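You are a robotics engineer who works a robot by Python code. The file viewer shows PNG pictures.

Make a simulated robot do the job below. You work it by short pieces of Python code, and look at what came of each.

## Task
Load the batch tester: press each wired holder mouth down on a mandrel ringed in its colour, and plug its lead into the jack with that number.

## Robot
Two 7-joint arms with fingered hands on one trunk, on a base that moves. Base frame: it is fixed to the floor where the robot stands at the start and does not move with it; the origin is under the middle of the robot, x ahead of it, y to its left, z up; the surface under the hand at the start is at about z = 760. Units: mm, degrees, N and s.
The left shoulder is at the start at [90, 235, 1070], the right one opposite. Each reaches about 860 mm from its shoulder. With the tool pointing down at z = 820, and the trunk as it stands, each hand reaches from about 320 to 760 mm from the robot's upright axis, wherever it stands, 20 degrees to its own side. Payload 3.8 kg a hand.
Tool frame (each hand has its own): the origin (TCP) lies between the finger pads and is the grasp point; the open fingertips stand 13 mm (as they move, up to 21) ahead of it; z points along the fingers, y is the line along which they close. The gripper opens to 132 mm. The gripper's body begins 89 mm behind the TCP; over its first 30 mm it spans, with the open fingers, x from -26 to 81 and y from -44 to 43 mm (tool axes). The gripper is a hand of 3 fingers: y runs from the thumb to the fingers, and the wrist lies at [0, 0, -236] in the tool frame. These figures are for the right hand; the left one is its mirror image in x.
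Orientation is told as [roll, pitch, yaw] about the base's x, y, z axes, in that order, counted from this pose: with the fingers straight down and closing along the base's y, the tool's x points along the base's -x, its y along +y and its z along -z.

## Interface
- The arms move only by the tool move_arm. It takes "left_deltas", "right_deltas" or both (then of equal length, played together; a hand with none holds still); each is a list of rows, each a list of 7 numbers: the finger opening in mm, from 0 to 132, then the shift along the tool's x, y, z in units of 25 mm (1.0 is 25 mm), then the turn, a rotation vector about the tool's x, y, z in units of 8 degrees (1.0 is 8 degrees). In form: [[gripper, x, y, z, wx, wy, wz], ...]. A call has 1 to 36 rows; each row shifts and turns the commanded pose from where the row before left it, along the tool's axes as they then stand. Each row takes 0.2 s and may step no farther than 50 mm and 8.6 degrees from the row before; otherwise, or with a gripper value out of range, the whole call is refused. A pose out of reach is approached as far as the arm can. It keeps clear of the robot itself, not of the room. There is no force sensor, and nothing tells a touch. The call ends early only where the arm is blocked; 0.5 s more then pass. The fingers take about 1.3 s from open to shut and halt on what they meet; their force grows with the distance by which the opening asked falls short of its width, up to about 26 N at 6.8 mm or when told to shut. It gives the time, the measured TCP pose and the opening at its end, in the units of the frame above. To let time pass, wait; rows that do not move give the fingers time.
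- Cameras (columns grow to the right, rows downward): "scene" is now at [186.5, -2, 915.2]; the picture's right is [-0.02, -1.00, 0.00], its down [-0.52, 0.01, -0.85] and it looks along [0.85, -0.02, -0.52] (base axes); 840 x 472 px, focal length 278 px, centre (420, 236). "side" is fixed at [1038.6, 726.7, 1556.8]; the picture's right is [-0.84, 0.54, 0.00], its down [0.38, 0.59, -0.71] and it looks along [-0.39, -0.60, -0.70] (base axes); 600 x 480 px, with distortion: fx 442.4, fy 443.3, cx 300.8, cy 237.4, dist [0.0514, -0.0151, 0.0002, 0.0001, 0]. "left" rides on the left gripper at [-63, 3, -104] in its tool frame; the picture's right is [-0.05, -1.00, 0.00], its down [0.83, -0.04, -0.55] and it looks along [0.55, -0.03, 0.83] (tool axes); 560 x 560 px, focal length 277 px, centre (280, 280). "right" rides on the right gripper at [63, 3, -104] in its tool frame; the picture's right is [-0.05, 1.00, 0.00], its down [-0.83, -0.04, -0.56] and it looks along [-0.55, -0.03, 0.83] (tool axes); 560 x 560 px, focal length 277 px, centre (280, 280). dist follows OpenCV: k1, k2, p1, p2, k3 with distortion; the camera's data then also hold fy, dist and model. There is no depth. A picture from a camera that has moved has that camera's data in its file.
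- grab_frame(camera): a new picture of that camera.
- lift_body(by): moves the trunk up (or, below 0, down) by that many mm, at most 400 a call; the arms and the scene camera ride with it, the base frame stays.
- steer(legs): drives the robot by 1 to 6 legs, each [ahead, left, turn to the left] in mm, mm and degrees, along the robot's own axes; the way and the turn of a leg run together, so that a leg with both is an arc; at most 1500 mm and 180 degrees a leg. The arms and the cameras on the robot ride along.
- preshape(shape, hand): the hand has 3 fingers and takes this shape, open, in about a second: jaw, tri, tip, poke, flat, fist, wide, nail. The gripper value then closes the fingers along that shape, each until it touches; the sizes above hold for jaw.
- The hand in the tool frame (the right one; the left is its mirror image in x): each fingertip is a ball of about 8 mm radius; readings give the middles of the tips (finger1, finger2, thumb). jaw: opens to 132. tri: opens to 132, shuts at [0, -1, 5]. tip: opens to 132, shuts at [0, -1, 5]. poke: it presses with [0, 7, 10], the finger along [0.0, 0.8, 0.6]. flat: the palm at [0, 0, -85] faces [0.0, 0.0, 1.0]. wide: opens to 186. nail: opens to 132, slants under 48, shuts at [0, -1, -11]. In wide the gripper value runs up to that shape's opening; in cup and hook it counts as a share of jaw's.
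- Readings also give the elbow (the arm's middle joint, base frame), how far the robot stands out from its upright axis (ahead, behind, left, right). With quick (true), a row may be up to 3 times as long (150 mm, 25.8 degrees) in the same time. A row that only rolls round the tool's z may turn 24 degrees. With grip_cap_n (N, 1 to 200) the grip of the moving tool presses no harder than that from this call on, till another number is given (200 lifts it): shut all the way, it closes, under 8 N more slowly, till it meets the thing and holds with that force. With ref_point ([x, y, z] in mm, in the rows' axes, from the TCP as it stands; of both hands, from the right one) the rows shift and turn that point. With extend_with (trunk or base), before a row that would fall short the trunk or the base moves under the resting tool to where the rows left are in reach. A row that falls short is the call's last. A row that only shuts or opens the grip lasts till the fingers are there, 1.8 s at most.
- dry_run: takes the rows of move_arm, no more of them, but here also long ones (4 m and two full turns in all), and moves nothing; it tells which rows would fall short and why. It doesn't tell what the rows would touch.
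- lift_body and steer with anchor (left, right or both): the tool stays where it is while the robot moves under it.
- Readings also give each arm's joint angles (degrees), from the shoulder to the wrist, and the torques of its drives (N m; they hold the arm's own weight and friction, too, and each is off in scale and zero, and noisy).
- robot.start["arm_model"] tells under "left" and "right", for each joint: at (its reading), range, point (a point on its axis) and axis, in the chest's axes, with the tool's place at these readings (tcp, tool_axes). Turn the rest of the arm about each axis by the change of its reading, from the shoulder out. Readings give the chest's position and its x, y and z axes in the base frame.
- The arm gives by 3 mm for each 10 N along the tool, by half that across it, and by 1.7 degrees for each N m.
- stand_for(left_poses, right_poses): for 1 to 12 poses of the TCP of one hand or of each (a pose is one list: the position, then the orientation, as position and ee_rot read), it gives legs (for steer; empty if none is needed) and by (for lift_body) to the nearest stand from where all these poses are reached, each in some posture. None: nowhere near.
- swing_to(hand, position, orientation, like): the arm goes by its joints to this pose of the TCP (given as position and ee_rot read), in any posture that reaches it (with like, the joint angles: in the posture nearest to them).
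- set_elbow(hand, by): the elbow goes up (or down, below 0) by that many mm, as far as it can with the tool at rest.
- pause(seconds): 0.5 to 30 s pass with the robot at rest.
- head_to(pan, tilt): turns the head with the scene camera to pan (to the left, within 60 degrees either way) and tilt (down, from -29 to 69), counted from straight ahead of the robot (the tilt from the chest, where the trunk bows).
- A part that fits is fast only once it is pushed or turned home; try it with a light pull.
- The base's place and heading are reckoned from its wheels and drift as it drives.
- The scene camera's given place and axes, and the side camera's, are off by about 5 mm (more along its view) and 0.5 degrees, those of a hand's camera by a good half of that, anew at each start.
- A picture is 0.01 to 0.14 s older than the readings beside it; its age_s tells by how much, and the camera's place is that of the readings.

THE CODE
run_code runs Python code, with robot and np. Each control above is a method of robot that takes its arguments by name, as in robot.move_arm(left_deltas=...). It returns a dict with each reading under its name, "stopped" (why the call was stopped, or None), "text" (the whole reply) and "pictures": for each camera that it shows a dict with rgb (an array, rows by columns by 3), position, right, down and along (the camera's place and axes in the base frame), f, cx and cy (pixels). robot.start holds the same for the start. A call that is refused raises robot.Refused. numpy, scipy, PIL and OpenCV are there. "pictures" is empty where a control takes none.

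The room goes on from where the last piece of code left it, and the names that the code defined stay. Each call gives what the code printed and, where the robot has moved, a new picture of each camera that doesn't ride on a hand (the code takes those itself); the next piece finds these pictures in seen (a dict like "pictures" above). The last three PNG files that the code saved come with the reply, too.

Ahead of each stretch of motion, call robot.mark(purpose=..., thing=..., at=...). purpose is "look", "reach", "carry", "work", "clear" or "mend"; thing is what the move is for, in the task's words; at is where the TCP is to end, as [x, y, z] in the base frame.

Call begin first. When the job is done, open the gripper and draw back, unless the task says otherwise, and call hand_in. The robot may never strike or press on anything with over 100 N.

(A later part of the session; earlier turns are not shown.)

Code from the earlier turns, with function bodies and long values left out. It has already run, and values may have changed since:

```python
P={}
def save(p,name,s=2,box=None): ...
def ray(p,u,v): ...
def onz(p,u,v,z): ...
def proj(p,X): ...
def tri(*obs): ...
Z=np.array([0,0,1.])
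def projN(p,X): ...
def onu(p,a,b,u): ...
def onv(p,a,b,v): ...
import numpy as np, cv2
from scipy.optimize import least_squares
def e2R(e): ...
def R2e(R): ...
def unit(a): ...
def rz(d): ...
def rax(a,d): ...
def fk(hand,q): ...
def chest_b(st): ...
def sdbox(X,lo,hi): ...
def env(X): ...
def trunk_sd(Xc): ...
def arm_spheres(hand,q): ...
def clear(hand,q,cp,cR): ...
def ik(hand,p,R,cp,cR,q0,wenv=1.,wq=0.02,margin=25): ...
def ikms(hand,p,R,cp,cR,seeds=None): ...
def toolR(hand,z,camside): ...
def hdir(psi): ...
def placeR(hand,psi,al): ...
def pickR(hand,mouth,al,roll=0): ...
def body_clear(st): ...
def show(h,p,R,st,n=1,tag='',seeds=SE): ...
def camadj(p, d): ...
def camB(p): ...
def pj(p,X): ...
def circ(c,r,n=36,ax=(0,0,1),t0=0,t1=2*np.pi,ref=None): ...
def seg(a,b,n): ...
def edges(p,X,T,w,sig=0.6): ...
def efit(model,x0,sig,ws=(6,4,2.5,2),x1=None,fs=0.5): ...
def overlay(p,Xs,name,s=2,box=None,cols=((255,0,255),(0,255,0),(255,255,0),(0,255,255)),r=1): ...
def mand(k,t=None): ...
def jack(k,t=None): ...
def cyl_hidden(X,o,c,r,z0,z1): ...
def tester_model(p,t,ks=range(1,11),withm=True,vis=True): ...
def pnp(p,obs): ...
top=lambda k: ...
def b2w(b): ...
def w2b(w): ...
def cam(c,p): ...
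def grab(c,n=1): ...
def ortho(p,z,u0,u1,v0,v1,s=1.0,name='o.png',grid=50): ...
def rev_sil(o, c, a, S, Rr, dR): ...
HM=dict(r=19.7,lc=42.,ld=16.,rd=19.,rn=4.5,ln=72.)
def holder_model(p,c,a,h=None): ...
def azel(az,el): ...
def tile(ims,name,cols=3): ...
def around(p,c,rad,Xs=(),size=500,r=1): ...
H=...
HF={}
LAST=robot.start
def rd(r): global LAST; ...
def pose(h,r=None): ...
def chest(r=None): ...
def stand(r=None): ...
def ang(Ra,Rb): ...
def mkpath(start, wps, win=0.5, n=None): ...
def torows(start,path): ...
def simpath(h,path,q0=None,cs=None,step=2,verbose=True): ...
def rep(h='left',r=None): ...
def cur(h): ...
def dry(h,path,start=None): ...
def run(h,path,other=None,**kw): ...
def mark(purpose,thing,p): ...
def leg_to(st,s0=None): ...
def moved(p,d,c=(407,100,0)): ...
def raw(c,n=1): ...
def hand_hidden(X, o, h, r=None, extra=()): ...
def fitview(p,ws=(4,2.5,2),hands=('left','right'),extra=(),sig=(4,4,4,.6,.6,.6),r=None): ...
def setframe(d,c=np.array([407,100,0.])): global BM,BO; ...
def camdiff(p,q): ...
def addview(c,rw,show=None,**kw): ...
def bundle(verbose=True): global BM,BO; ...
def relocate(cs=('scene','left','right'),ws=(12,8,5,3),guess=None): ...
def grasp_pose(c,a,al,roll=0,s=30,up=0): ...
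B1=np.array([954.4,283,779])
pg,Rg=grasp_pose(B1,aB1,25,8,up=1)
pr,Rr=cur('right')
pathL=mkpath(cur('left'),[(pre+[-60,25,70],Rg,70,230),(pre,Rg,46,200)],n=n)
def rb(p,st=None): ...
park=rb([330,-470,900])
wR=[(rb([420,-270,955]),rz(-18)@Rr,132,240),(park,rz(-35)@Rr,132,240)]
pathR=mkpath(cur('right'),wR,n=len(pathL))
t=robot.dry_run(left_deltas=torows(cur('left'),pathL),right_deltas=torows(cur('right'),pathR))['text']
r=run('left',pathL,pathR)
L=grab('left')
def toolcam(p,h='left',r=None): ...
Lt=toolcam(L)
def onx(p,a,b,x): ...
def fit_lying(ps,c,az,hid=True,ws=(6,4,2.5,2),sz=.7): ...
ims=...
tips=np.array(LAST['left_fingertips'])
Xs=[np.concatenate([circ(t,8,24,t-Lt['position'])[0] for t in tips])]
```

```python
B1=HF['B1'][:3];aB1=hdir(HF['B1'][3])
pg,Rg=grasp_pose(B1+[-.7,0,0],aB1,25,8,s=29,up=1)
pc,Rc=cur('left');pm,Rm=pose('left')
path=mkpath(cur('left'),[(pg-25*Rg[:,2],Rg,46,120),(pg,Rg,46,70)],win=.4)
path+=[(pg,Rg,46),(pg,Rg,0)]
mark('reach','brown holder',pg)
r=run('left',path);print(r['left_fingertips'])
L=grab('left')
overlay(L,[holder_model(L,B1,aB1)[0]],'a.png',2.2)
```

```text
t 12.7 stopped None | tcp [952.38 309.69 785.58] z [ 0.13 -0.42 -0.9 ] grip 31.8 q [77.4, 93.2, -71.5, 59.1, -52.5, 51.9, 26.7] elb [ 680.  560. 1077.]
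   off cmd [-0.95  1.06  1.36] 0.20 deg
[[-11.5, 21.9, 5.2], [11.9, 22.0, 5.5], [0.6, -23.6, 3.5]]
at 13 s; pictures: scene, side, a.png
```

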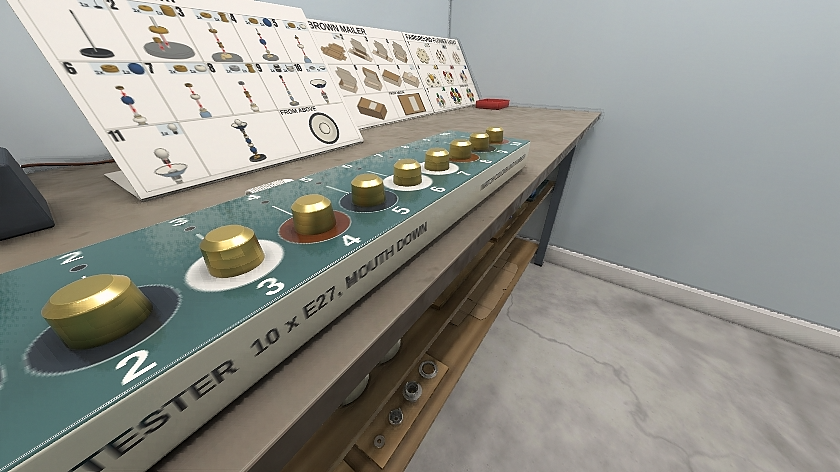

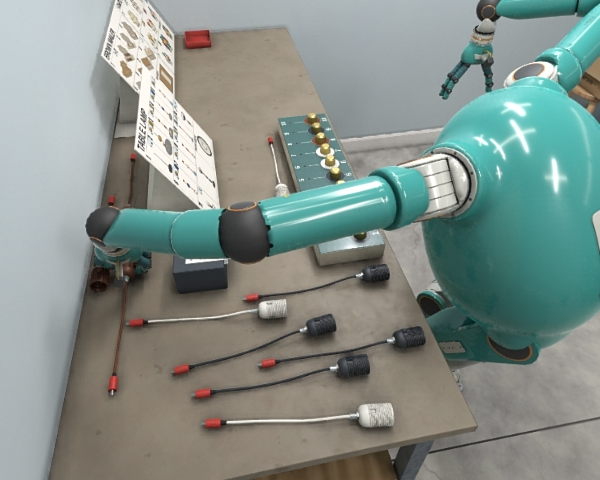

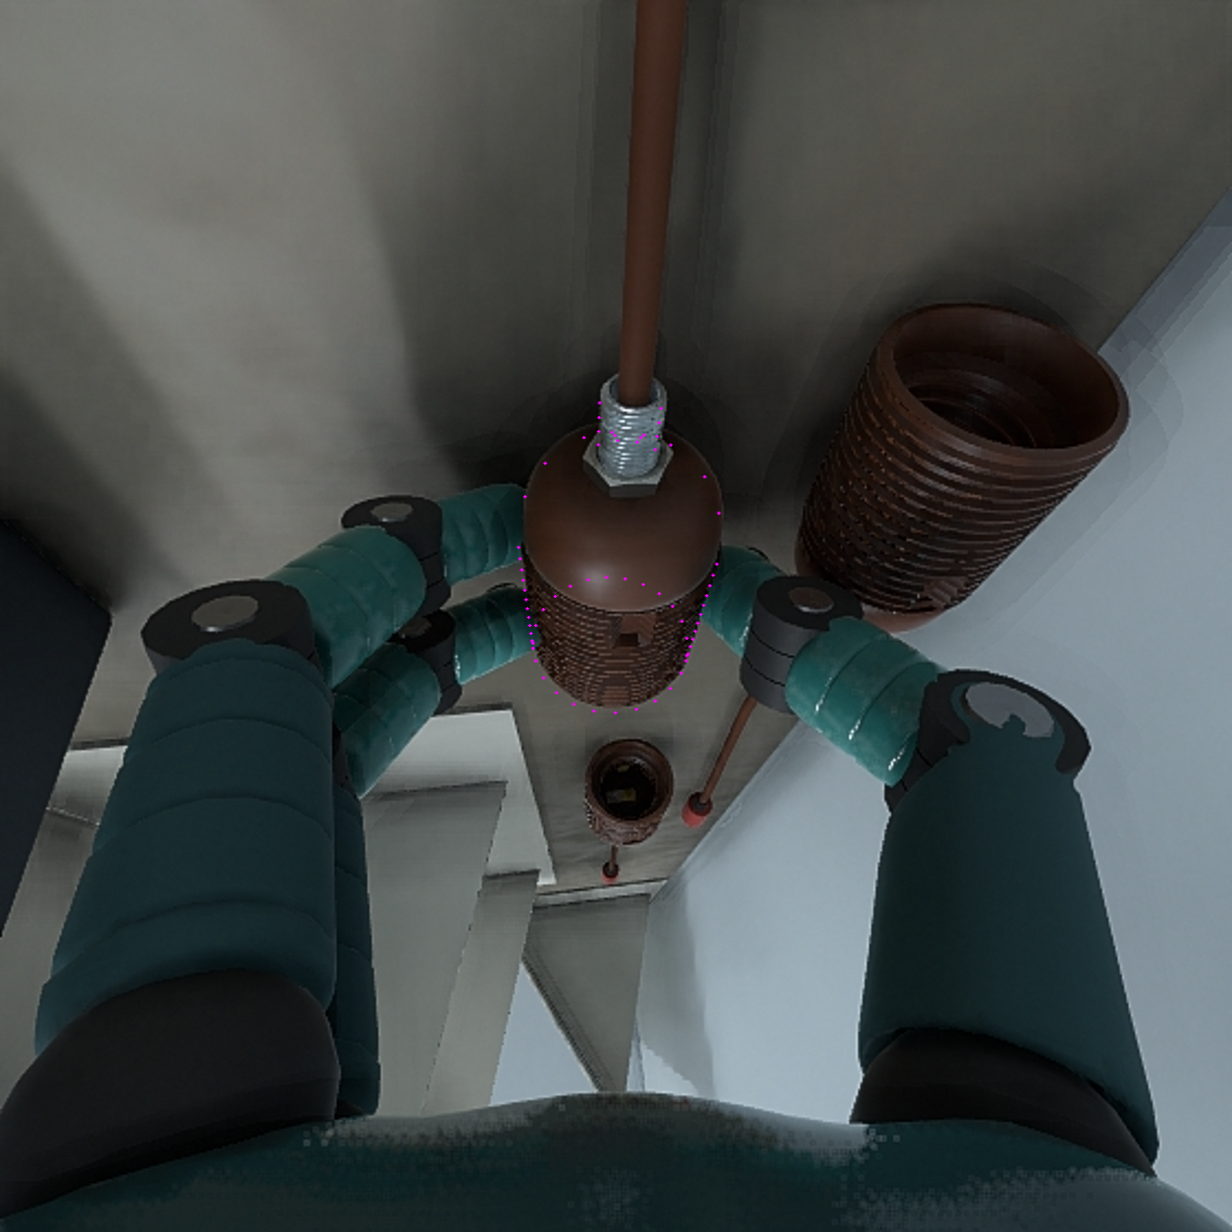

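```python
lib6=r'''
def perp(a):
    e1=unit(np.cross(a,[0,1,0.01]) if abs(a[1])<.8 else np.cross(a,[1,0,0.01]));return e1,np.cross(a,e1)
def fit_inhand(ps,c,a,sig=(2,2,2,3,3),ws=(5,3,2),ref=None):
    # c,a in the bench frame
    e1,e2=perp(a)
    def ca(x):
        a2=unit(a+np.radians(x[3])*e1+np.radians(x[4])*e2);return c+30*a+x[:3]-30*a2,a2
    for p in ps: edges(p,*circ(c,5,2),2)
    hm=[~hand_hidden(holder_model(p,c,a)[0]-unit(c+30*a-p['position'])*12,p['position'],'left') for p in ps]
    def model(x):
        out=[]
        for p,k in zip(ps,hm):
            X,T,W=holder_model(p,*ca(x));out.append((p,X,T,W*k))
        return out
    x,sd=efit(model,np.zeros(5),sig,ws);c2,a2=ca(x);print('in hand change',x,'sd',sd)
    return c2,a2,[around(p,c2+30*a2,62,[X[W>0]],560) for p,X,T,W in model(x)]
def to_tool(c,a,h='left'):
    p,R=pose(h);return R.T@(c-p),R.T@a
def from_tool(ct,at,h='left'):
    p,R=pose(h);return p+R@ct,R@at
def upR(at,psi,tau=0,phi=0):
    # tool orientation that stands the held axis up, the tool heading psi, then tilts it by tau toward phi
    f=unit(np.array([0,0,1.])-at*at[2]);A=np.stack([f,np.cross(at,f),at],1)
    R=rz(psi)@A.T
    return rax(np.cross(Z,hdir(phi)),tau)@R if tau else R
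def held(ct,at,mouth,psi,tau=0,phi=0):
    R=upR(at,psi,tau,phi);return np.array(mouth,float)-R@ct,R
'''
open('lib6.py','w').write(lib6);exec(lib6)
c,a,ims=fit_inhand([L],B1,aB1);tile(ims,'a.png')
ct,at=to_tool(c,a);print(ct,at,np.degrees(np.arcsin(-at[2])))
k=10;M=mand(k)
wps=[(pg+[-3,5,60],Rg,0,160),
 (*held(ct,at,[915,310,950],72,72,82),0,230),
 (*held(ct,at,[750,290,1020],25,52,58),0,230),
 (*held(ct,at,[550,50,975],-25,35,38),0,230),
 (*held(ct,at,M+[0,12,62],-50,15,30),0,200)]
path=mkpath(cur('left'),wps,win=.7)
simpath('left',path);dry('left',path)
```

```text
in hand change [ 0.56 -0.09 -0.64 -2.07  0.4 ] sd [0.1  0.64 0.35 0.73 0.24]
[25.52 -1.77 21.34] [-0.89  0.   -0.45] 26.942732830300056
1 [953. 310. 799.] [ 79.  94. -71.  60. -53.  53.  27.] e0.0 ('wall', 'hand', 71) [ 677.  563. 1087.]
3 [944. 318. 860.] [ 85.  99. -70.  64. -60.  61.  32.] e0.0 ('wall', 'hand', 79) [ 671.  576. 1114.]
5 [921. 332. 938.] [ 95. 102. -66.  69. -73.  79.  36.] e0.0 ('wall', 'hand', 103) [ 664.  583. 1138.]
7 [877. 332. 985.] [ 99. 107. -62.  85. -81.  85.  38.] e0.0 ('board', 'hand', 122) [ 651.  605. 1156.]
9 [ 822.  323. 1012.] [101. 112. -59. 103. -86.  87.  39.] e0.0 ('board', 'hand', 150) [ 635.  629. 1168.]
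11 [ 767.  308. 1035.] [104. 114. -54. 118. -90.  90.  39.] e0.0 ('board', 'hand', 194) [ 629.  637. 1173.]
13 [ 712.  256. 1035.] [106. 107. -52. 129. -97.  92.  43.] e0.0 ('trunk', 'upper', 196) [ 648.  603. 1166.]
15 [ 656.  187. 1023.] [ 108.   93.  -53.  135. -108.   97.   47.] e0.0 ('trunk', 'upper', 195) [ 674.  529. 1149.]
17 [ 601.  118. 1011.] [ 111.   77.  -59.  136. -120.  100.   47.] e0.0 ('trunk', 'fore', 160) [ 678.  444. 1133.]
19 [551.  51. 995.] [ 114.   64.  -67.  132. -131.  101.   44.] e0.0 ('trunk', 'fore', 139) [ 661.  368. 1121.]
21 [511. -11. 970.] [ 116.   52.  -74.  124. -139.   98.   40.] e0.0 ('trunk', 'fore', 139) [ 632.  307. 1107.]
23 [473. -74. 945.] [ 117.   41.  -79.  112. -145.   94.   35.] e0.0 ('mand', 'hand', 134) [ 595.  258. 1095.]
25 [ 435. -136.  919.] [ 118.   30.  -84.   98. -149.   86.   29.] e0.0 ('mand', 'hand', 107) [ 550.  219. 1083.]
27 [ 412. -172.  904.] [ 120.   23.  -88.   88. -150.   80.   27.] e0.0 ('mand', 'hand', 92) [ 518.  199. 1081.]
28 [ 410. -175.  903.] [ 120.   23.  -89.   87. -149.   80.   27.] e0.0 ('mand', 'hand', 92) [ 515.  197. 1084.]
29 rows; every row is in reach
left fingertips at the last pose, as now bent (base frame): [[354.0, -317.0, 904.0], [345.0, -308.0, 884.0], [307.0, -325.0, 906.0]]
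at 13 s; pictures: scene, side, a.png
```

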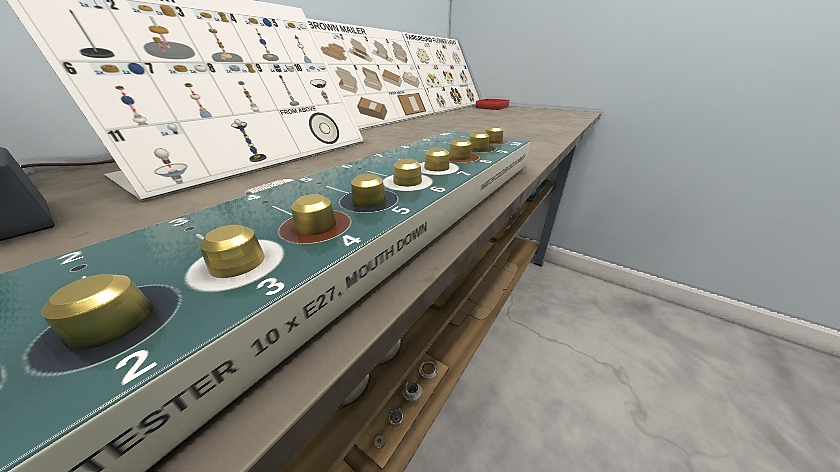

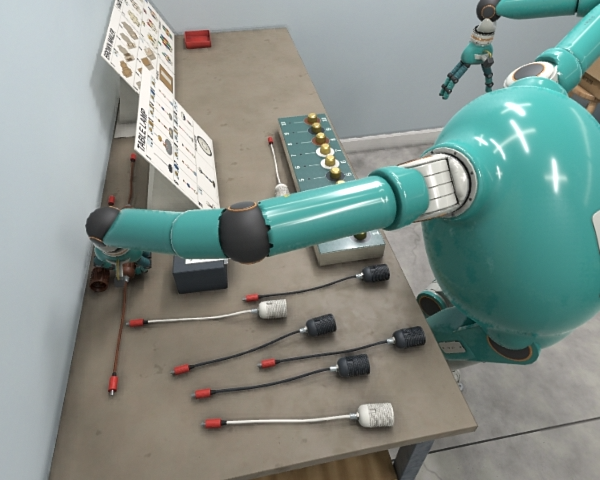

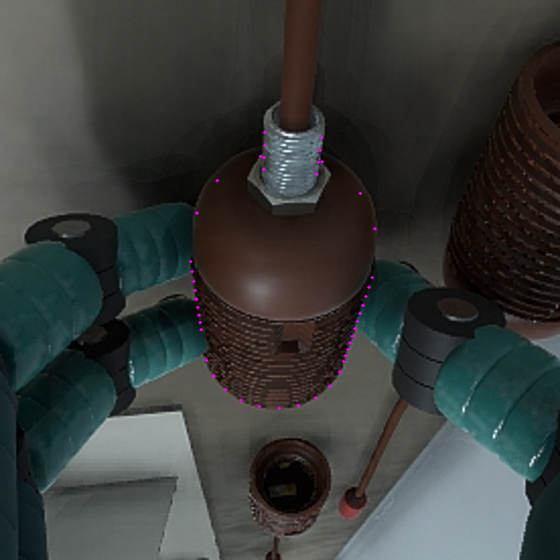

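```python
L_B1=L;pose_B1=pose('left')
mark('carry','brown holder',held(ct,at,M,-50)[0])
r=run('left',path)
Rw=raw('left');L=cam('left',Rw);C=grab('scene');S=grab('side')
save(L,'a.png',2.2);save(C,'b.png',5,(330,0,630,220));save(S,'c.png',6,(220,40,420,220))
```

```text
t 18.8 stopped None | tcp [ 410.75 -176.05  902.58] z [ 0.47 -0.74 -0.48] grip 31.3 q [116.5, 22.4, -84.7, 86.9, -152.2, 81.4, 23.6] elb [ 520.  198. 1066.]
   off cmd [ 0.34 -0.98 -0.02] 0.15 deg
at 19 s; pictures: scene, side, a.png, b.png, c.png
```

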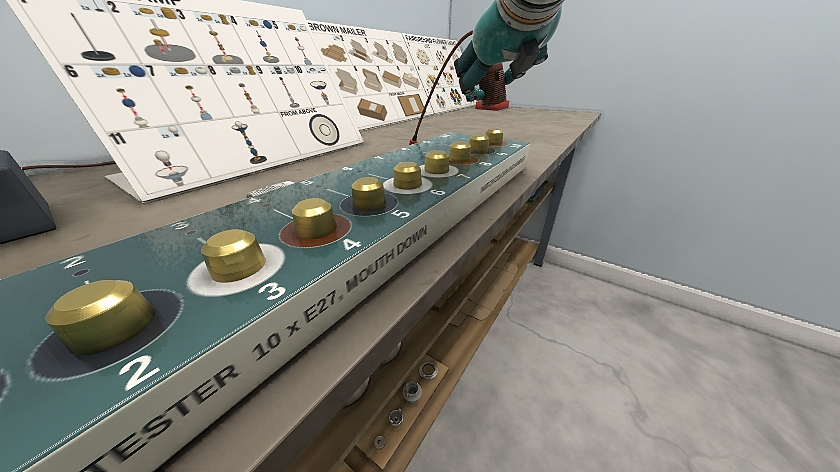

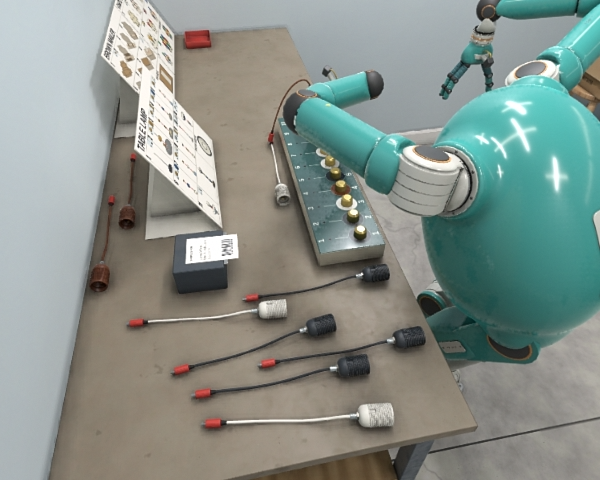

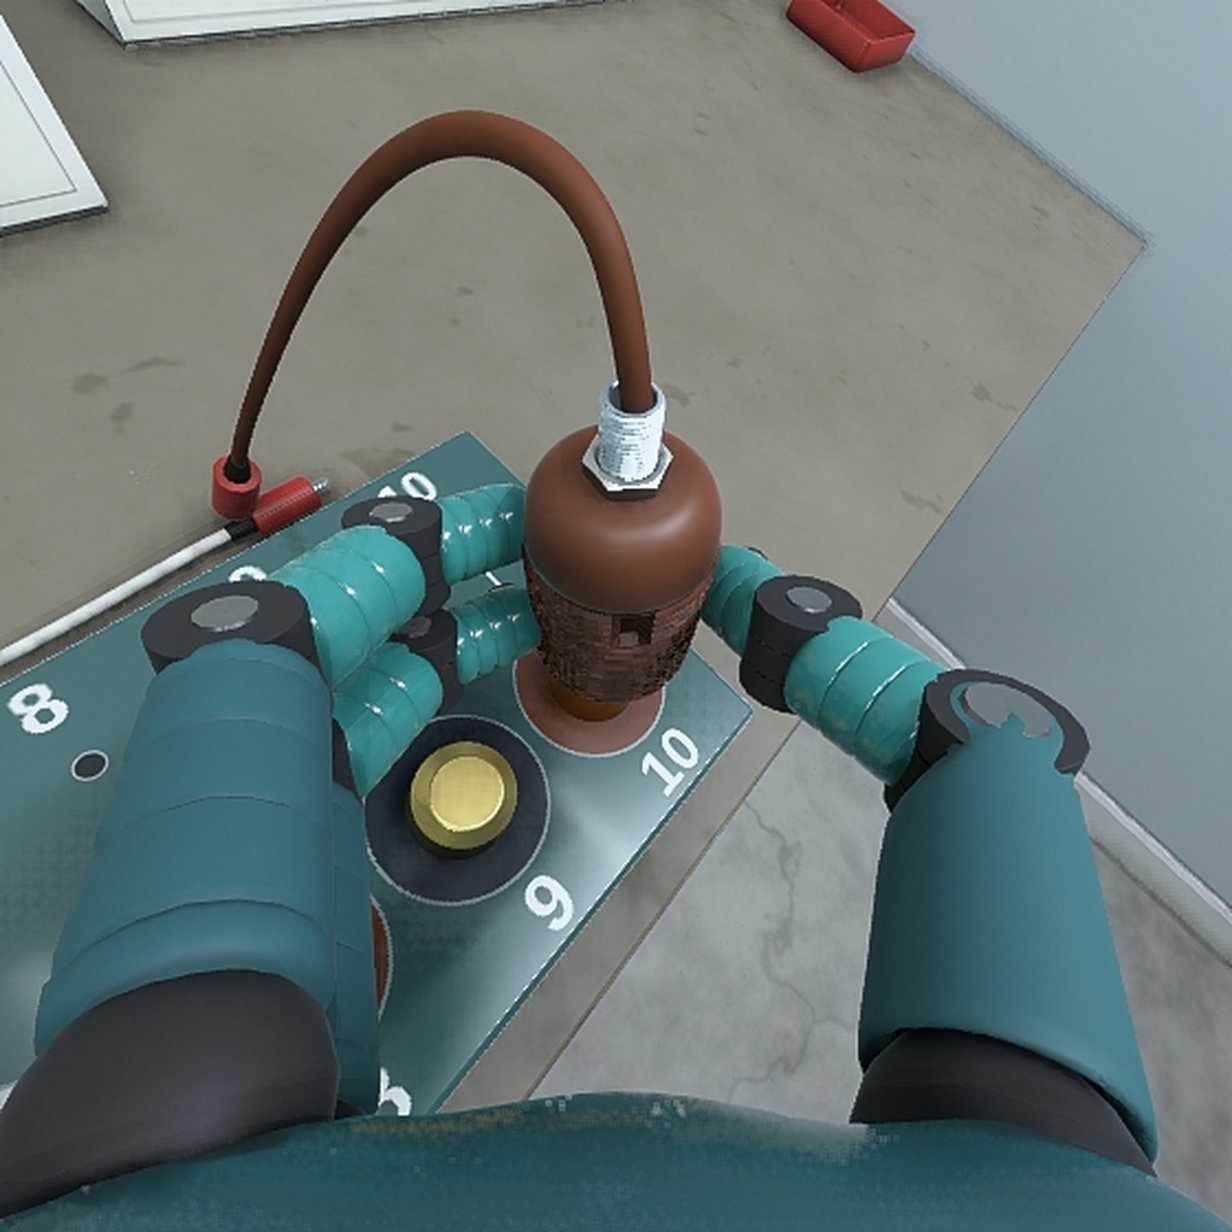

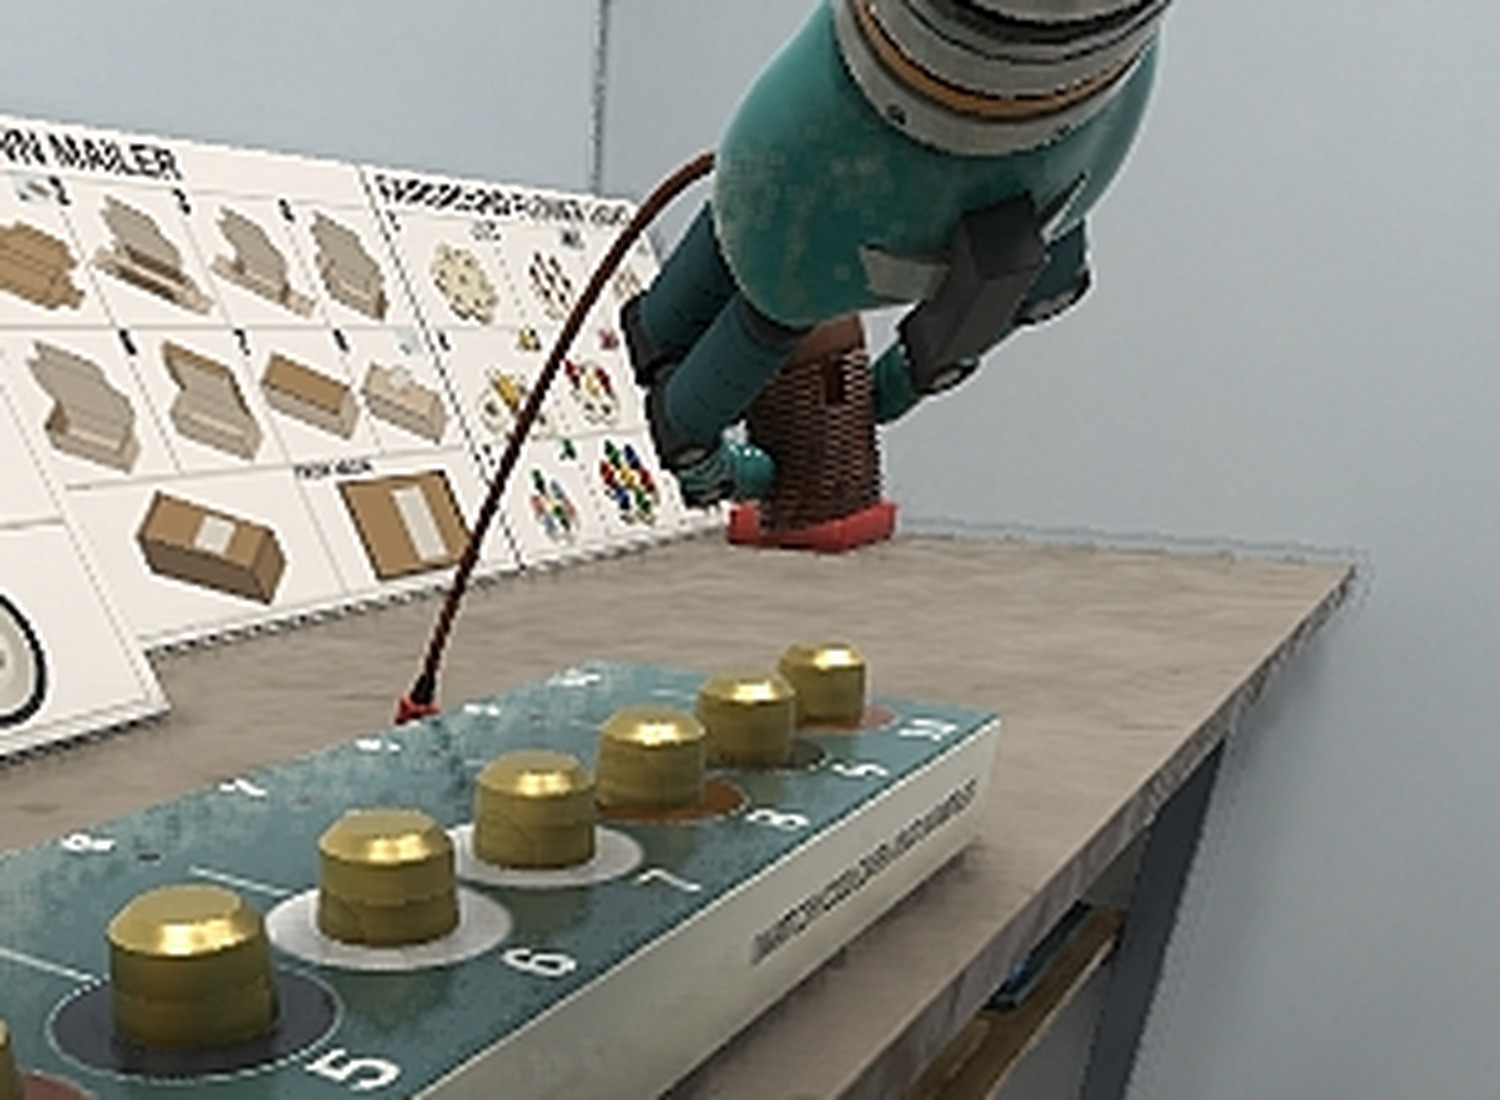

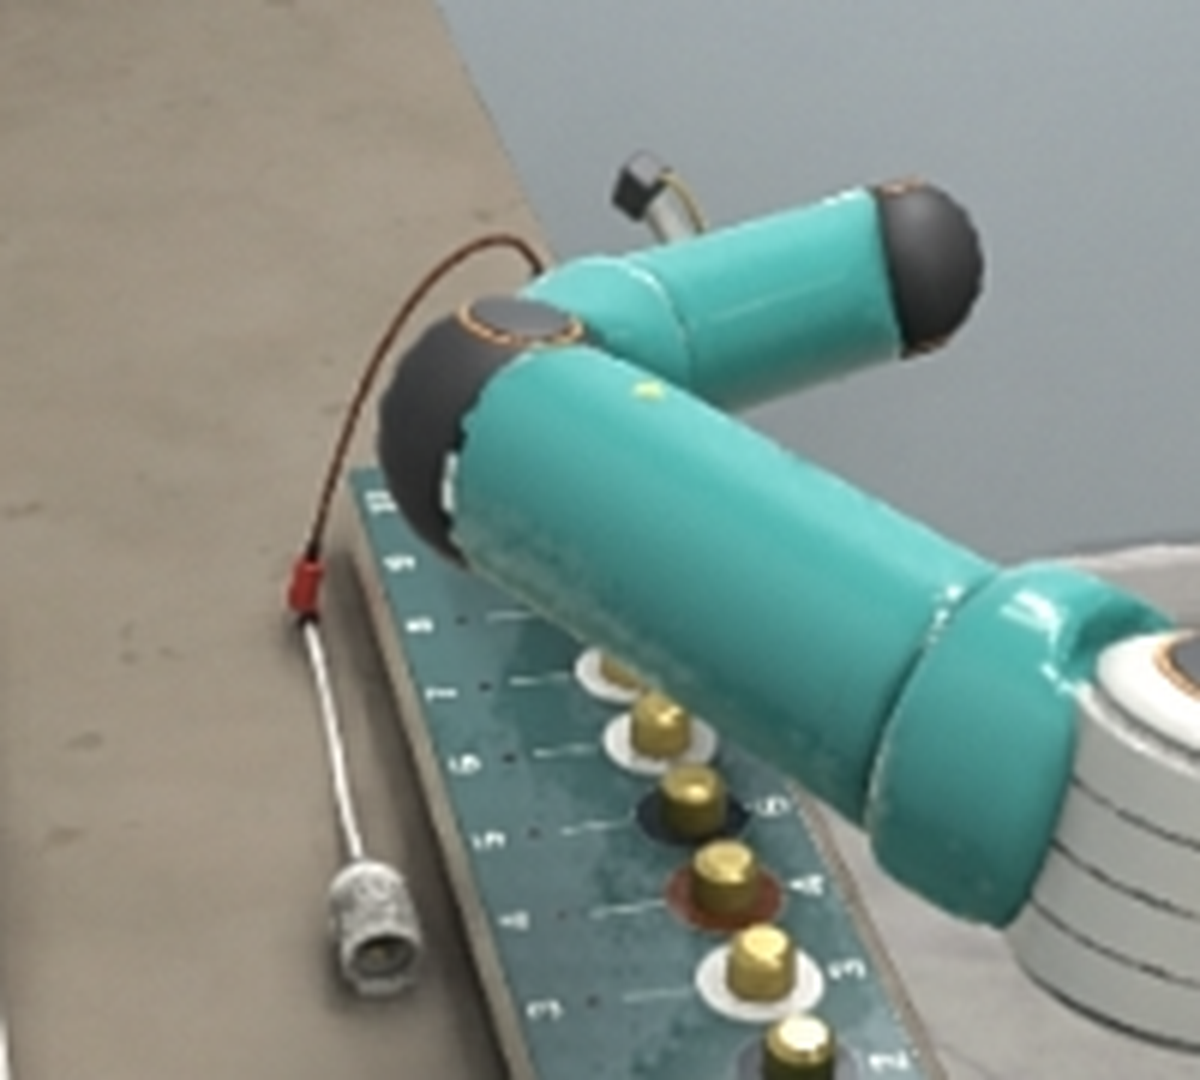

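```python
c,a=from_tool(ct,at)
hx=[(c+a*5,c+a*50,21)]
ims=[];q=addview('left',Rw,ims,extra=hx);bundle()
L=cam('left',Rw);print('after',camdiff(L,q))
c,a=from_tool(ct,at)
print('plug top',tri((L,238/2.2,470/2.2),(C,330+421/5,703/5),(S,220+310/6,40+562/6)))
print('W3 plug',onz(L,255/2.2,523/2.2,767.5),onz(L,312/2.2,492/2.2,767.5),onz(L,328/2.2,484/2.2,767.5))
Ct=toolcam(C)
for a_,b_ in [(1025,195),(965,210),(900,330),(945,375),(1040,260),(1000,275)]:
    o,d=ray(Ct,330+a_/5,b_/5);print([np.round(o+d*(y-o[1])/d[1]) for y in (-10,10)])
# features of the holder from the picture on the bench
Lb=L_B1
Xs=[circ(B1+aB1*s,r_,40,aB1)[0] for s,r_ in ((0,18.9),(42,18.7),(72,4.8),(61,6.5))]
tile([around(Lb,B1+35*aB1,45,Xs,800),ims[0]],'a.png')
```

```text
left n 63 d [ 0.15  1.04 -3.42 -0.24  0.11 -0.14] med 0.25
left [-0.7   0.   -1.03  0.01 -0.01 -0.01] [1.37 1.24 0.97 0.15 0.14 0.09]
right [-1.83  2.79  1.35  0.13  0.11 -0.06] [1.41 1.14 1.28 0.13 0.12 0.11]
scene [-3.24 -1.55 -5.02  0.07 -0.17 -0.12] [1.53 0.86 1.37 0.08 0.12 0.09]
dz -0.34907623191402987 0.9015073288139227 stand change [-1.35  1.29 -0.1 ] res [1.2 2.4 0.7 0.7 1.5 3.1 1. ]
after [-0.26 -1.07 -1.45 -0.23  0.09 -0.11]
plug top (array([ 546.35, -161.52,  801.42]), [0.8, 0.2, 0.8])
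W3 plug [ 547.6  -161.31  767.5 ] [ 547.8  -187.08  767.5 ] [ 547.56 -194.6   767.5 ]
[array([  22.,  -10., -122.]), array([  43.,   10., -162.])]
[array([  7., -10., -95.]), array([  30.,   10., -138.])]
[array([  6., -10., -43.]), array([ 28.,  10., -94.])]
[array([ 28., -10., -63.]), array([  48.,   10., -111.])]
[array([  35.,  -10., -121.]), array([  54.,   10., -161.])]
[array([  27.,  -10., -103.]), array([  47.,   10., -146.])]
at 19 s; pictures: a.png
```

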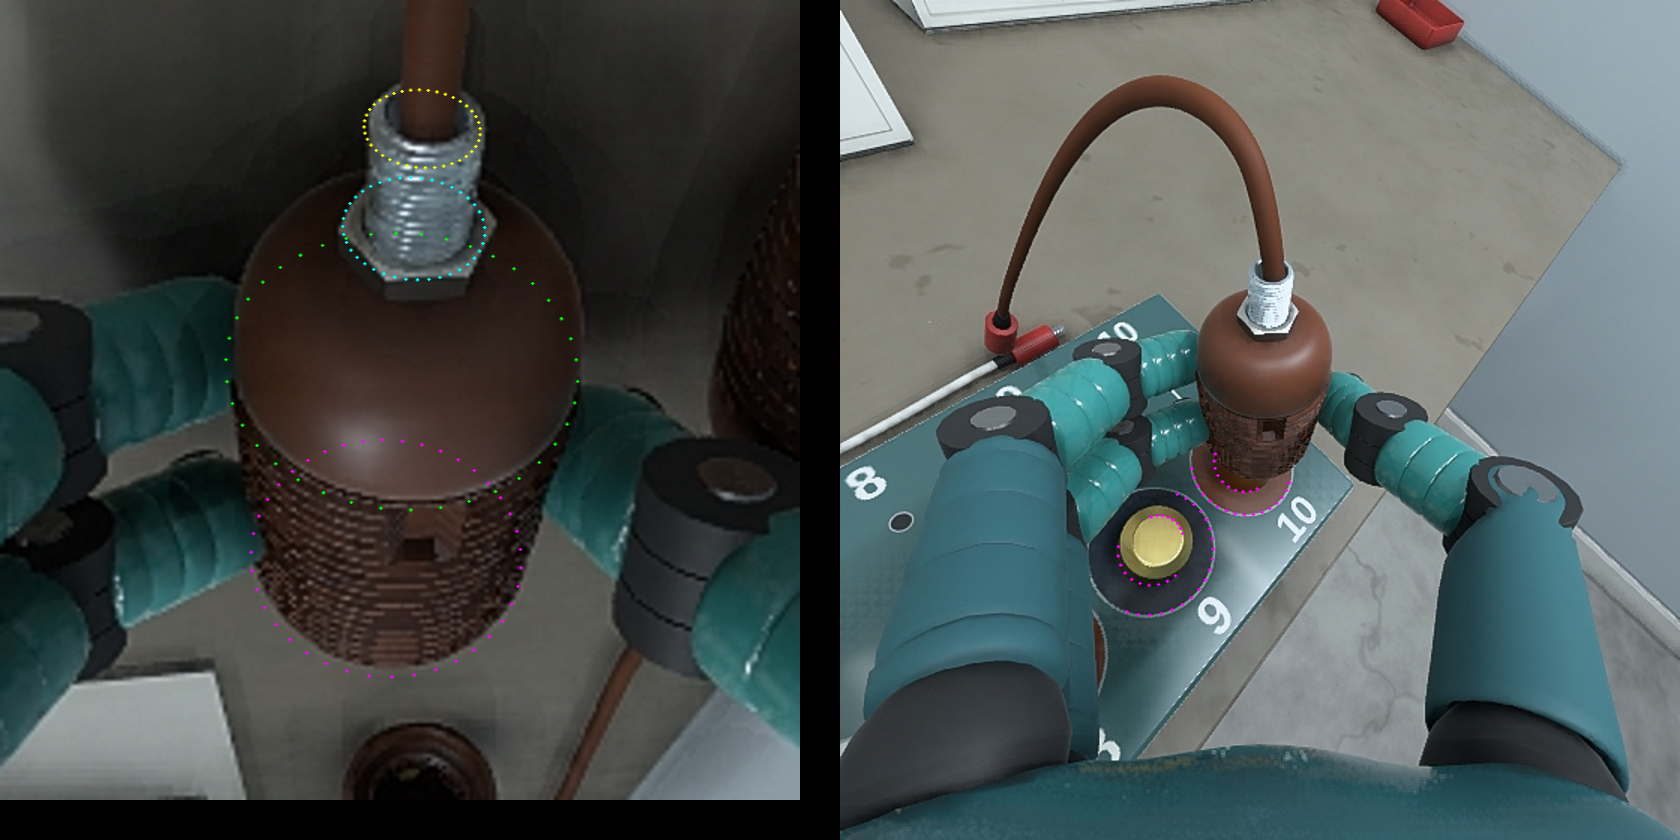

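```python
from scipy.optimize import minimize
def lead_shape(Lg,mp,tau,Lc=232,tipz=None,tipx=None,N=24,th0=None):
    ds=Lc/N;LP=44.
    def geo(th):
        x=np.concatenate([[0],np.cumsum(ds*np.sin(th))]);z=np.concatenate([[0],np.cumsum(ds*np.cos(th))])
        d=np.array([np.sin(th[-1]),np.cos(th[-1])]);return x,z,d
    def E(th):
        x,z,d=geo(th);k=np.diff(np.concatenate([[np.radians(tau)],th]));k2=k*k;k2[0]*=2
        e=.5*Lg**3*k2.sum()/ds+ds*((z[1:]+z[:-1])/2).sum()+mp*(z[-1]+21*d[1])
        if tipz is not None:
            e+=200*min(0,z[-1]+LP*d[1]-3*abs(d[0])-tipz)**2+200*min(0,z[-1]+35*d[1]-7.5*abs(d[0])-tipz)**2+200*min(0,z[-1]+8*d[1]-7.5*abs(d[0])-tipz)**2
        if tipx is not None: e+=200*(x[-1]+LP*d[0]-tipx)**2
        return e/1e3
    th=minimize(E,th0 if th0 is not None else np.radians(tau+(165-tau)*(1-np.exp(-np.arange(N)/5))),method='BFGS').x
    x,z,d=geo(th);return x,z,d,th
nip=c+72.5*a;print('nipple',nip,'axis',a)
pts=np.array([(634,340),(616,250),(575,180),(520,143),(465,132),(405,152),(345,205),(295,290),(262,380),(240,455)])/2.2
def res(x):
    h=hdir(x[2]);tau=np.degrees(np.arctan2(a@h,a[2]));X,Zs,d,th=lead_shape(x[0],x[1],tau,x[3])
    Pw=nip+np.outer(X,h)+np.outer(Zs,Z);top=Pw[-1]+8*(d[0]*h+d[1]*Z)
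    t=np.linspace(0,len(X)-1,400);Pd=np.stack([np.interp(t,np.arange(len(X)),Pw[:,j]) for j in range(3)],1);uv=pj(L,Pd)
    return np.concatenate([np.linalg.norm(uv[None]-pts[:,None],axis=2).min(1)/4,(top-[546.35,-161.5,801.4]),[(x[3]-228)/8]])
s=least_squares(res,[60,150,8,228],diff_step=1e-2,x_scale=[5,50,2,5],max_nfev=20);print(s.x,s.fun)
Lg,mp,_,Lc=s.x
import matplotlib;matplotlib.use('Agg');import matplotlib.pyplot as plt
plt.figure(figsize=(9,8))
for lab,tau,z0,kw in [('now',14,nip[2],{}),('free',0,882,{}),('slide',0,882,dict(tipz=760-882)),('x150',0,882,dict(tipz=760-882,tipx=150)),('x135',0,882,dict(tipz=760-882,tipx=135)),('top',0,882,dict(tipz=809.4-882,tipx=140))]:
    x,z,d,th=lead_shape(Lg,mp,tau,Lc,**kw);l,=plt.plot(407+x,z0+z,label=lab+' %.0f'%(180-np.degrees(th[-1])));plt.plot(407+x[-1]+np.array([8,35])*d[0],z0+z[-1]+np.array([8,35])*d[1],lw=9,c=l.get_color());plt.plot(407+x[-1]+np.array([8,44])*d[0],z0+z[-1]+np.array([8,44])*d[1],lw=3,c=l.get_color())
plt.plot([322,356,356,514,514,650],[760,760,809,809,760,760],'k');plt.axis('equal');plt.legend();plt.grid();plt.savefig('a.png',dpi=90);plt.close()
```

```text
nipple [ 421.33 -176.52  940.68] axis [0.22 0.13 0.97]
[ 64.92 -22.53   6.27 220.13] [ 1.97  0.72  2.55  2.56  1.69  0.48  2.1   1.38  0.05  0.59  0.27 -1.26 -0.28 -0.98]
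Traceback (most recent call last):
  File "code26", line 26, in <module>
    import matplotlib;matplotlib.use('Agg');import matplotlib.pyplot as plt
    ^^^^^^^^^^^^^^^^^
ModuleNotFoundError: No module named 'matplotlib'
at 19 s; pictures: none, as the robot has not moved
```

```python
def res2(x,ret=False):
    h=hdir(x[2]);tau=np.degrees(np.arctan2(a@h,a[2]));X,Zs,d,th=lead_shape(x[0],x[1],tau,x[3],tipz=x[4]-nip[2],tipx=x[5])
    n_=np.cross(Z,h);side=(a@n_)*35*(1-np.exp(-np.arange(len(X))/3.5))*x[6]
    Pw=nip+np.outer(X,h)+np.outer(Zs,Z)+np.outer(side,n_);top=Pw[-1]+8*(d[0]*h+d[1]*Z)
    t=np.linspace(0,len(X)-1,400);Pd=np.stack([np.interp(t,np.arange(len(X)),Pw[:,j]) for j in range(3)],1);uv=pj(L,Pd)
    if ret: return Pd[::8],top,d
    return np.concatenate([np.linalg.norm(uv[None]-pts[:,None],axis=2).min(1)/2,(top-[546.35,-161.5,801.4]),[(x[3]-228)/10,(x[1]-150)/150]])
s=least_squares(res2,[65,100,6,225,765,135,1],diff_step=2e-3,x_scale=[5,50,2,5,3,3,.3],max_nfev=25);print(s.x,s.fun)
Pd,top,d=res2(s.x,True);print(top,d)
tile([overlay(L,[Pd],None,3,(60,20,360,280)),overlay(C,[Pd],None,5,(380,0,530,160))],'a.png')
save(L,'b.png',12,(85,190,165,260))
```

```text
[ 72.67  88.67  11.54 219.02 767.33 141.13  -3.86] [ 6.12  2.39  1.1   1.94  1.72  0.73  1.68  0.75  0.9   0.95  0.51 -0.37 -0.24 -0.9  -0.41]
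[ 546.86 -161.87  801.16] [ 0.42 -0.91]
at 19 s; pictures: a.png, b.png
```

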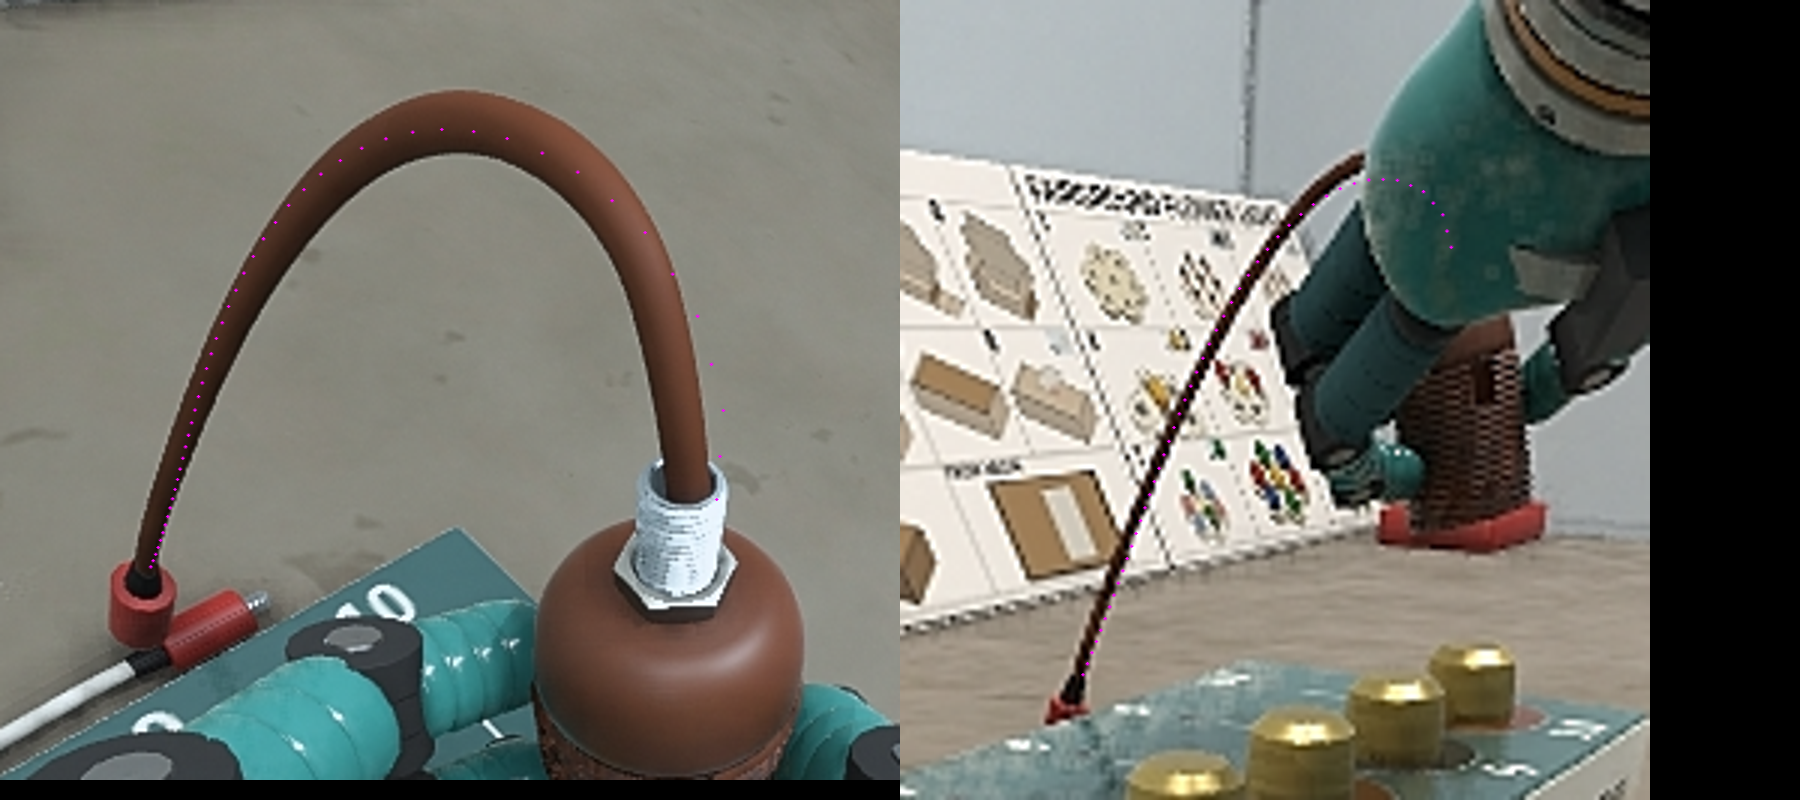

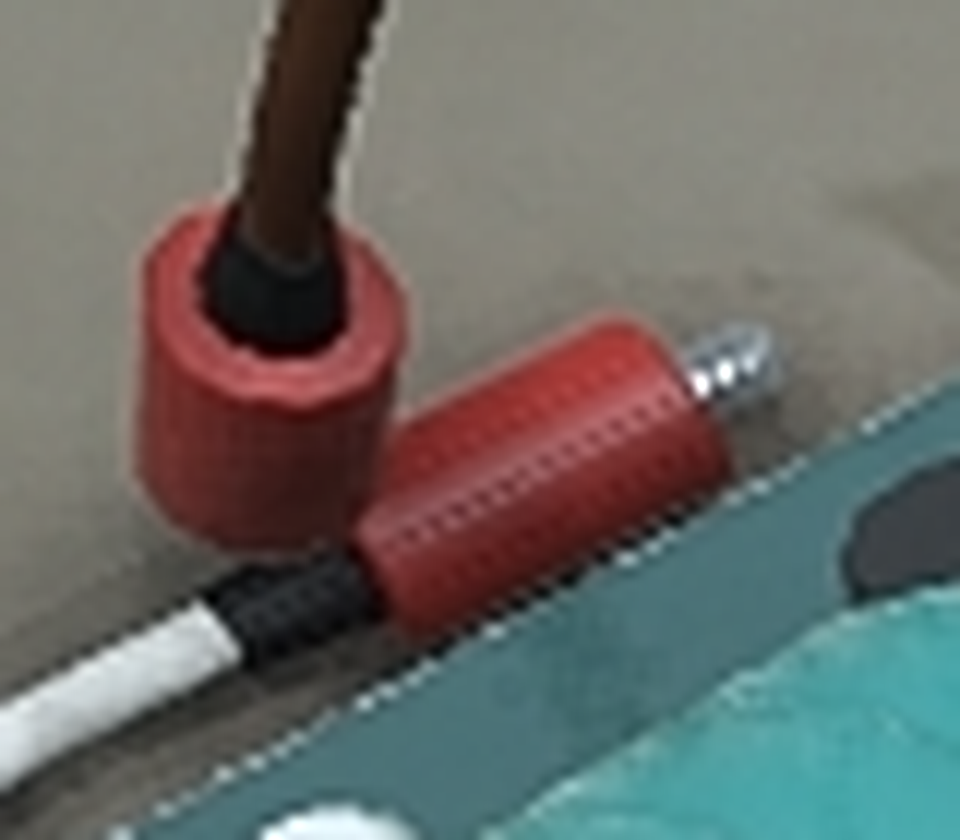

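```python
for lab,tau,z0,kw in [('now',14,nip[2],{}),('free',0,882,{}),('slide',0,882,dict(tipz=760-882)),('x165',0,882,dict(tipz=760-882,tipx=165)),('x150',0,882,dict(tipz=760-882,tipx=150)),('x135',0,882,dict(tipz=760-882,tipx=135)),('top',0,882,dict(tipz=809.4-882,tipx=140))]:
    x,z,d,th=lead_shape(72,50,tau,226,**kw);print(lab,'angle %.0f'%(180-np.degrees(th[-1])),'body',np.round([x[-1]+21*d[0],z0+z[-1]+21*d[1]]),'tip',np.round([x[-1]+43*d[0],z0+z[-1]+43*d[1]]),'apex',round(z0+z.max()))
def holder_model(p,c,a,h=None):
    h=h or HM;o=p['position'];Xs=[];Ts=[];Ws=[]
    def add(X,T,W): Xs.append(X);Ts.append(T);Ws.append(W+np.zeros(len(X)))
    add(*rev_sil(o,c,a,np.linspace(2,h['lc']-2,12),h['r'],0))
    t=np.radians([10,20,30,38,46,54,60]);X,T,W=rev_sil(o,c,a,h['lc']+h['ld']*np.sin(t),h['rd']*np.cos(t),-h['rd']/h['ld']*np.tan(t));add(X,T,W*.3)
    front=(o-c)@a<0;X,T=circ(c,h['r']-.2,32,a,ref=o-c);near=((X-c)*(o-X)).sum(1)>0
    add(X,T,np.ones(len(X)) if front else near*1.)
    close=np.linalg.norm(o-c)<220;ang_=unit(o-c-a*60)@a
    X,T,W=rev_sil(o,c,a,np.linspace(h['ln']-7,h['ln']-1,4),h['rn'],0);add(X,T,W*(1 if ang_>-.35 else 0))
    add(*circ(c+a*h['lb'],h['rb'],14,a,ref=o-c,t0=-1.1,t1=1.1),1. if close and not front else 0)
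    return np.concatenate(Xs),np.concatenate(Ts),np.concatenate(Ws)
HM.update(lb=42.5,rb=18.5,rn=4.8,ln=72.5,rd=18.5,lc=42.5,ld=16.5)
c,a=from_tool(ct,at)
c2,a2,ims=fit_inhand([L],c,a,sig=(1.5,1.5,1.5,2,2));print(to_tool(c2,a2),ct,at)
c3,a3,im2=fit_inhand([L,C],c,a,sig=(1.5,1.5,1.5,2,2));print(to_tool(c3,a3))
tile(ims+im2,'a.png')
```

```text
now angle 5 body [ 91. 766.] tip [ 93. 744.] apex 957
free angle 5 body [ 93. 719.] tip [ 95. 697.] apex 903
slide angle 48 body [177. 777.] tip [193. 763.] apex 910
x165 angle 26 body [155. 782.] tip [165. 762.] apex 918
x150 angle 15 body [144. 783.] tip [150. 761.] apex 920
x135 angle 5 body [133. 783.] tip [135. 761.] apex 921
top angle 3 body [139. 832.] tip [140. 810.] apex 942
in hand change [ 1.69  1.43 -1.22  2.2  -0.14] sd [0.09 0.45 0.87 0.27 0.34]
(array([25.69,  1.53, 22.33]), array([-0.88, -0.03, -0.48])) [25.52 -1.77 21.34] [-0.89  0.   -0.45]
in hand change [ 1.79  0.03 -4.17  1.5   0.5 ] sd [0.09 0.26 0.43 0.22 0.31]
(array([28.02,  1.4 , 24.4 ]), array([-0.89, -0.03, -0.46]))
at 19 s; pictures: a.png
```

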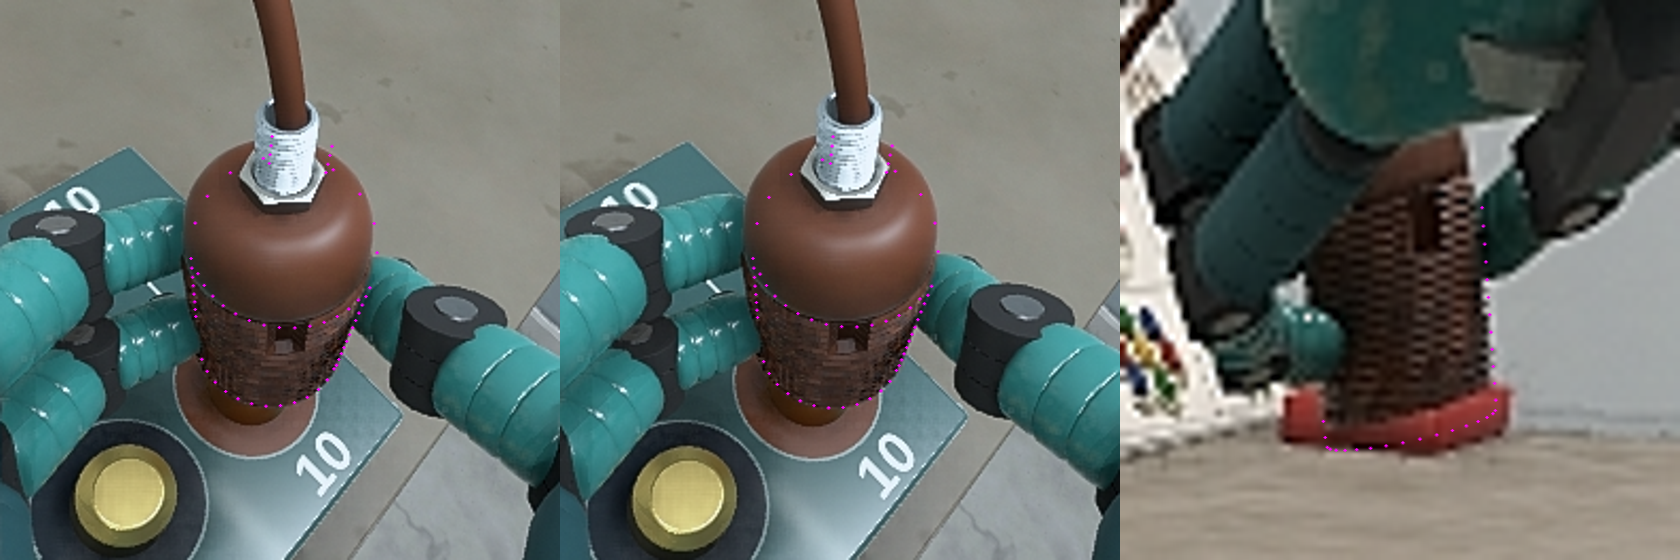

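```python
g=robot.grab_frame(camera='left');print(g['text']);print(g.keys())
def camA(p):
    u_,_,v_=np.linalg.svd(np.stack([p['right'],p['down'],p['along']],1));return u_@v_
R=e2R(robot.start['left_ee_rot']);print(R.T@(P['left']['position']-robot.start['left_position']));print(np.round(R.T@camA(P['left']),4).tolist())
R=e2R(LAST['left_ee_rot']);print(R.T@(g['pictures']['left']['position']-LAST['left_position']));print(np.round(R.T@camA(g['pictures']['left']),4).tolist())
R=e2R(robot.start['right_ee_rot']);print(R.T@(P['right']['position']-robot.start['right_position']));print(np.round(R.T@camA(P['right']),4).tolist())
print(Rw['position'],g['pictures']['left']['position'])
```

```text
taken
dict_keys(['stopped', 'text', 'taken', 'pictures'])
[ -64.19    1.71 -104.79]
[[-0.0518, 0.83, 0.5554], [-0.9987, -0.0432, -0.0286], [0.0003, -0.5561, 0.8311]]
[ -63.21    5.03 -103.59]
[[-0.0544, 0.8304, 0.5546], [-0.9985, -0.0455, -0.0297], [0.0006, -0.5554, 0.8316]]
[  62.4    3.5 -103.3]
[[-0.0509, -0.831, -0.554], [0.9987, -0.0417, -0.0293], [0.0012, -0.5547, 0.832]]
[ 339.2 -250.3 1003.7] [ 339.2 -250.3 1003.7]
at 19 s; pictures: none, as the robot has not moved
```

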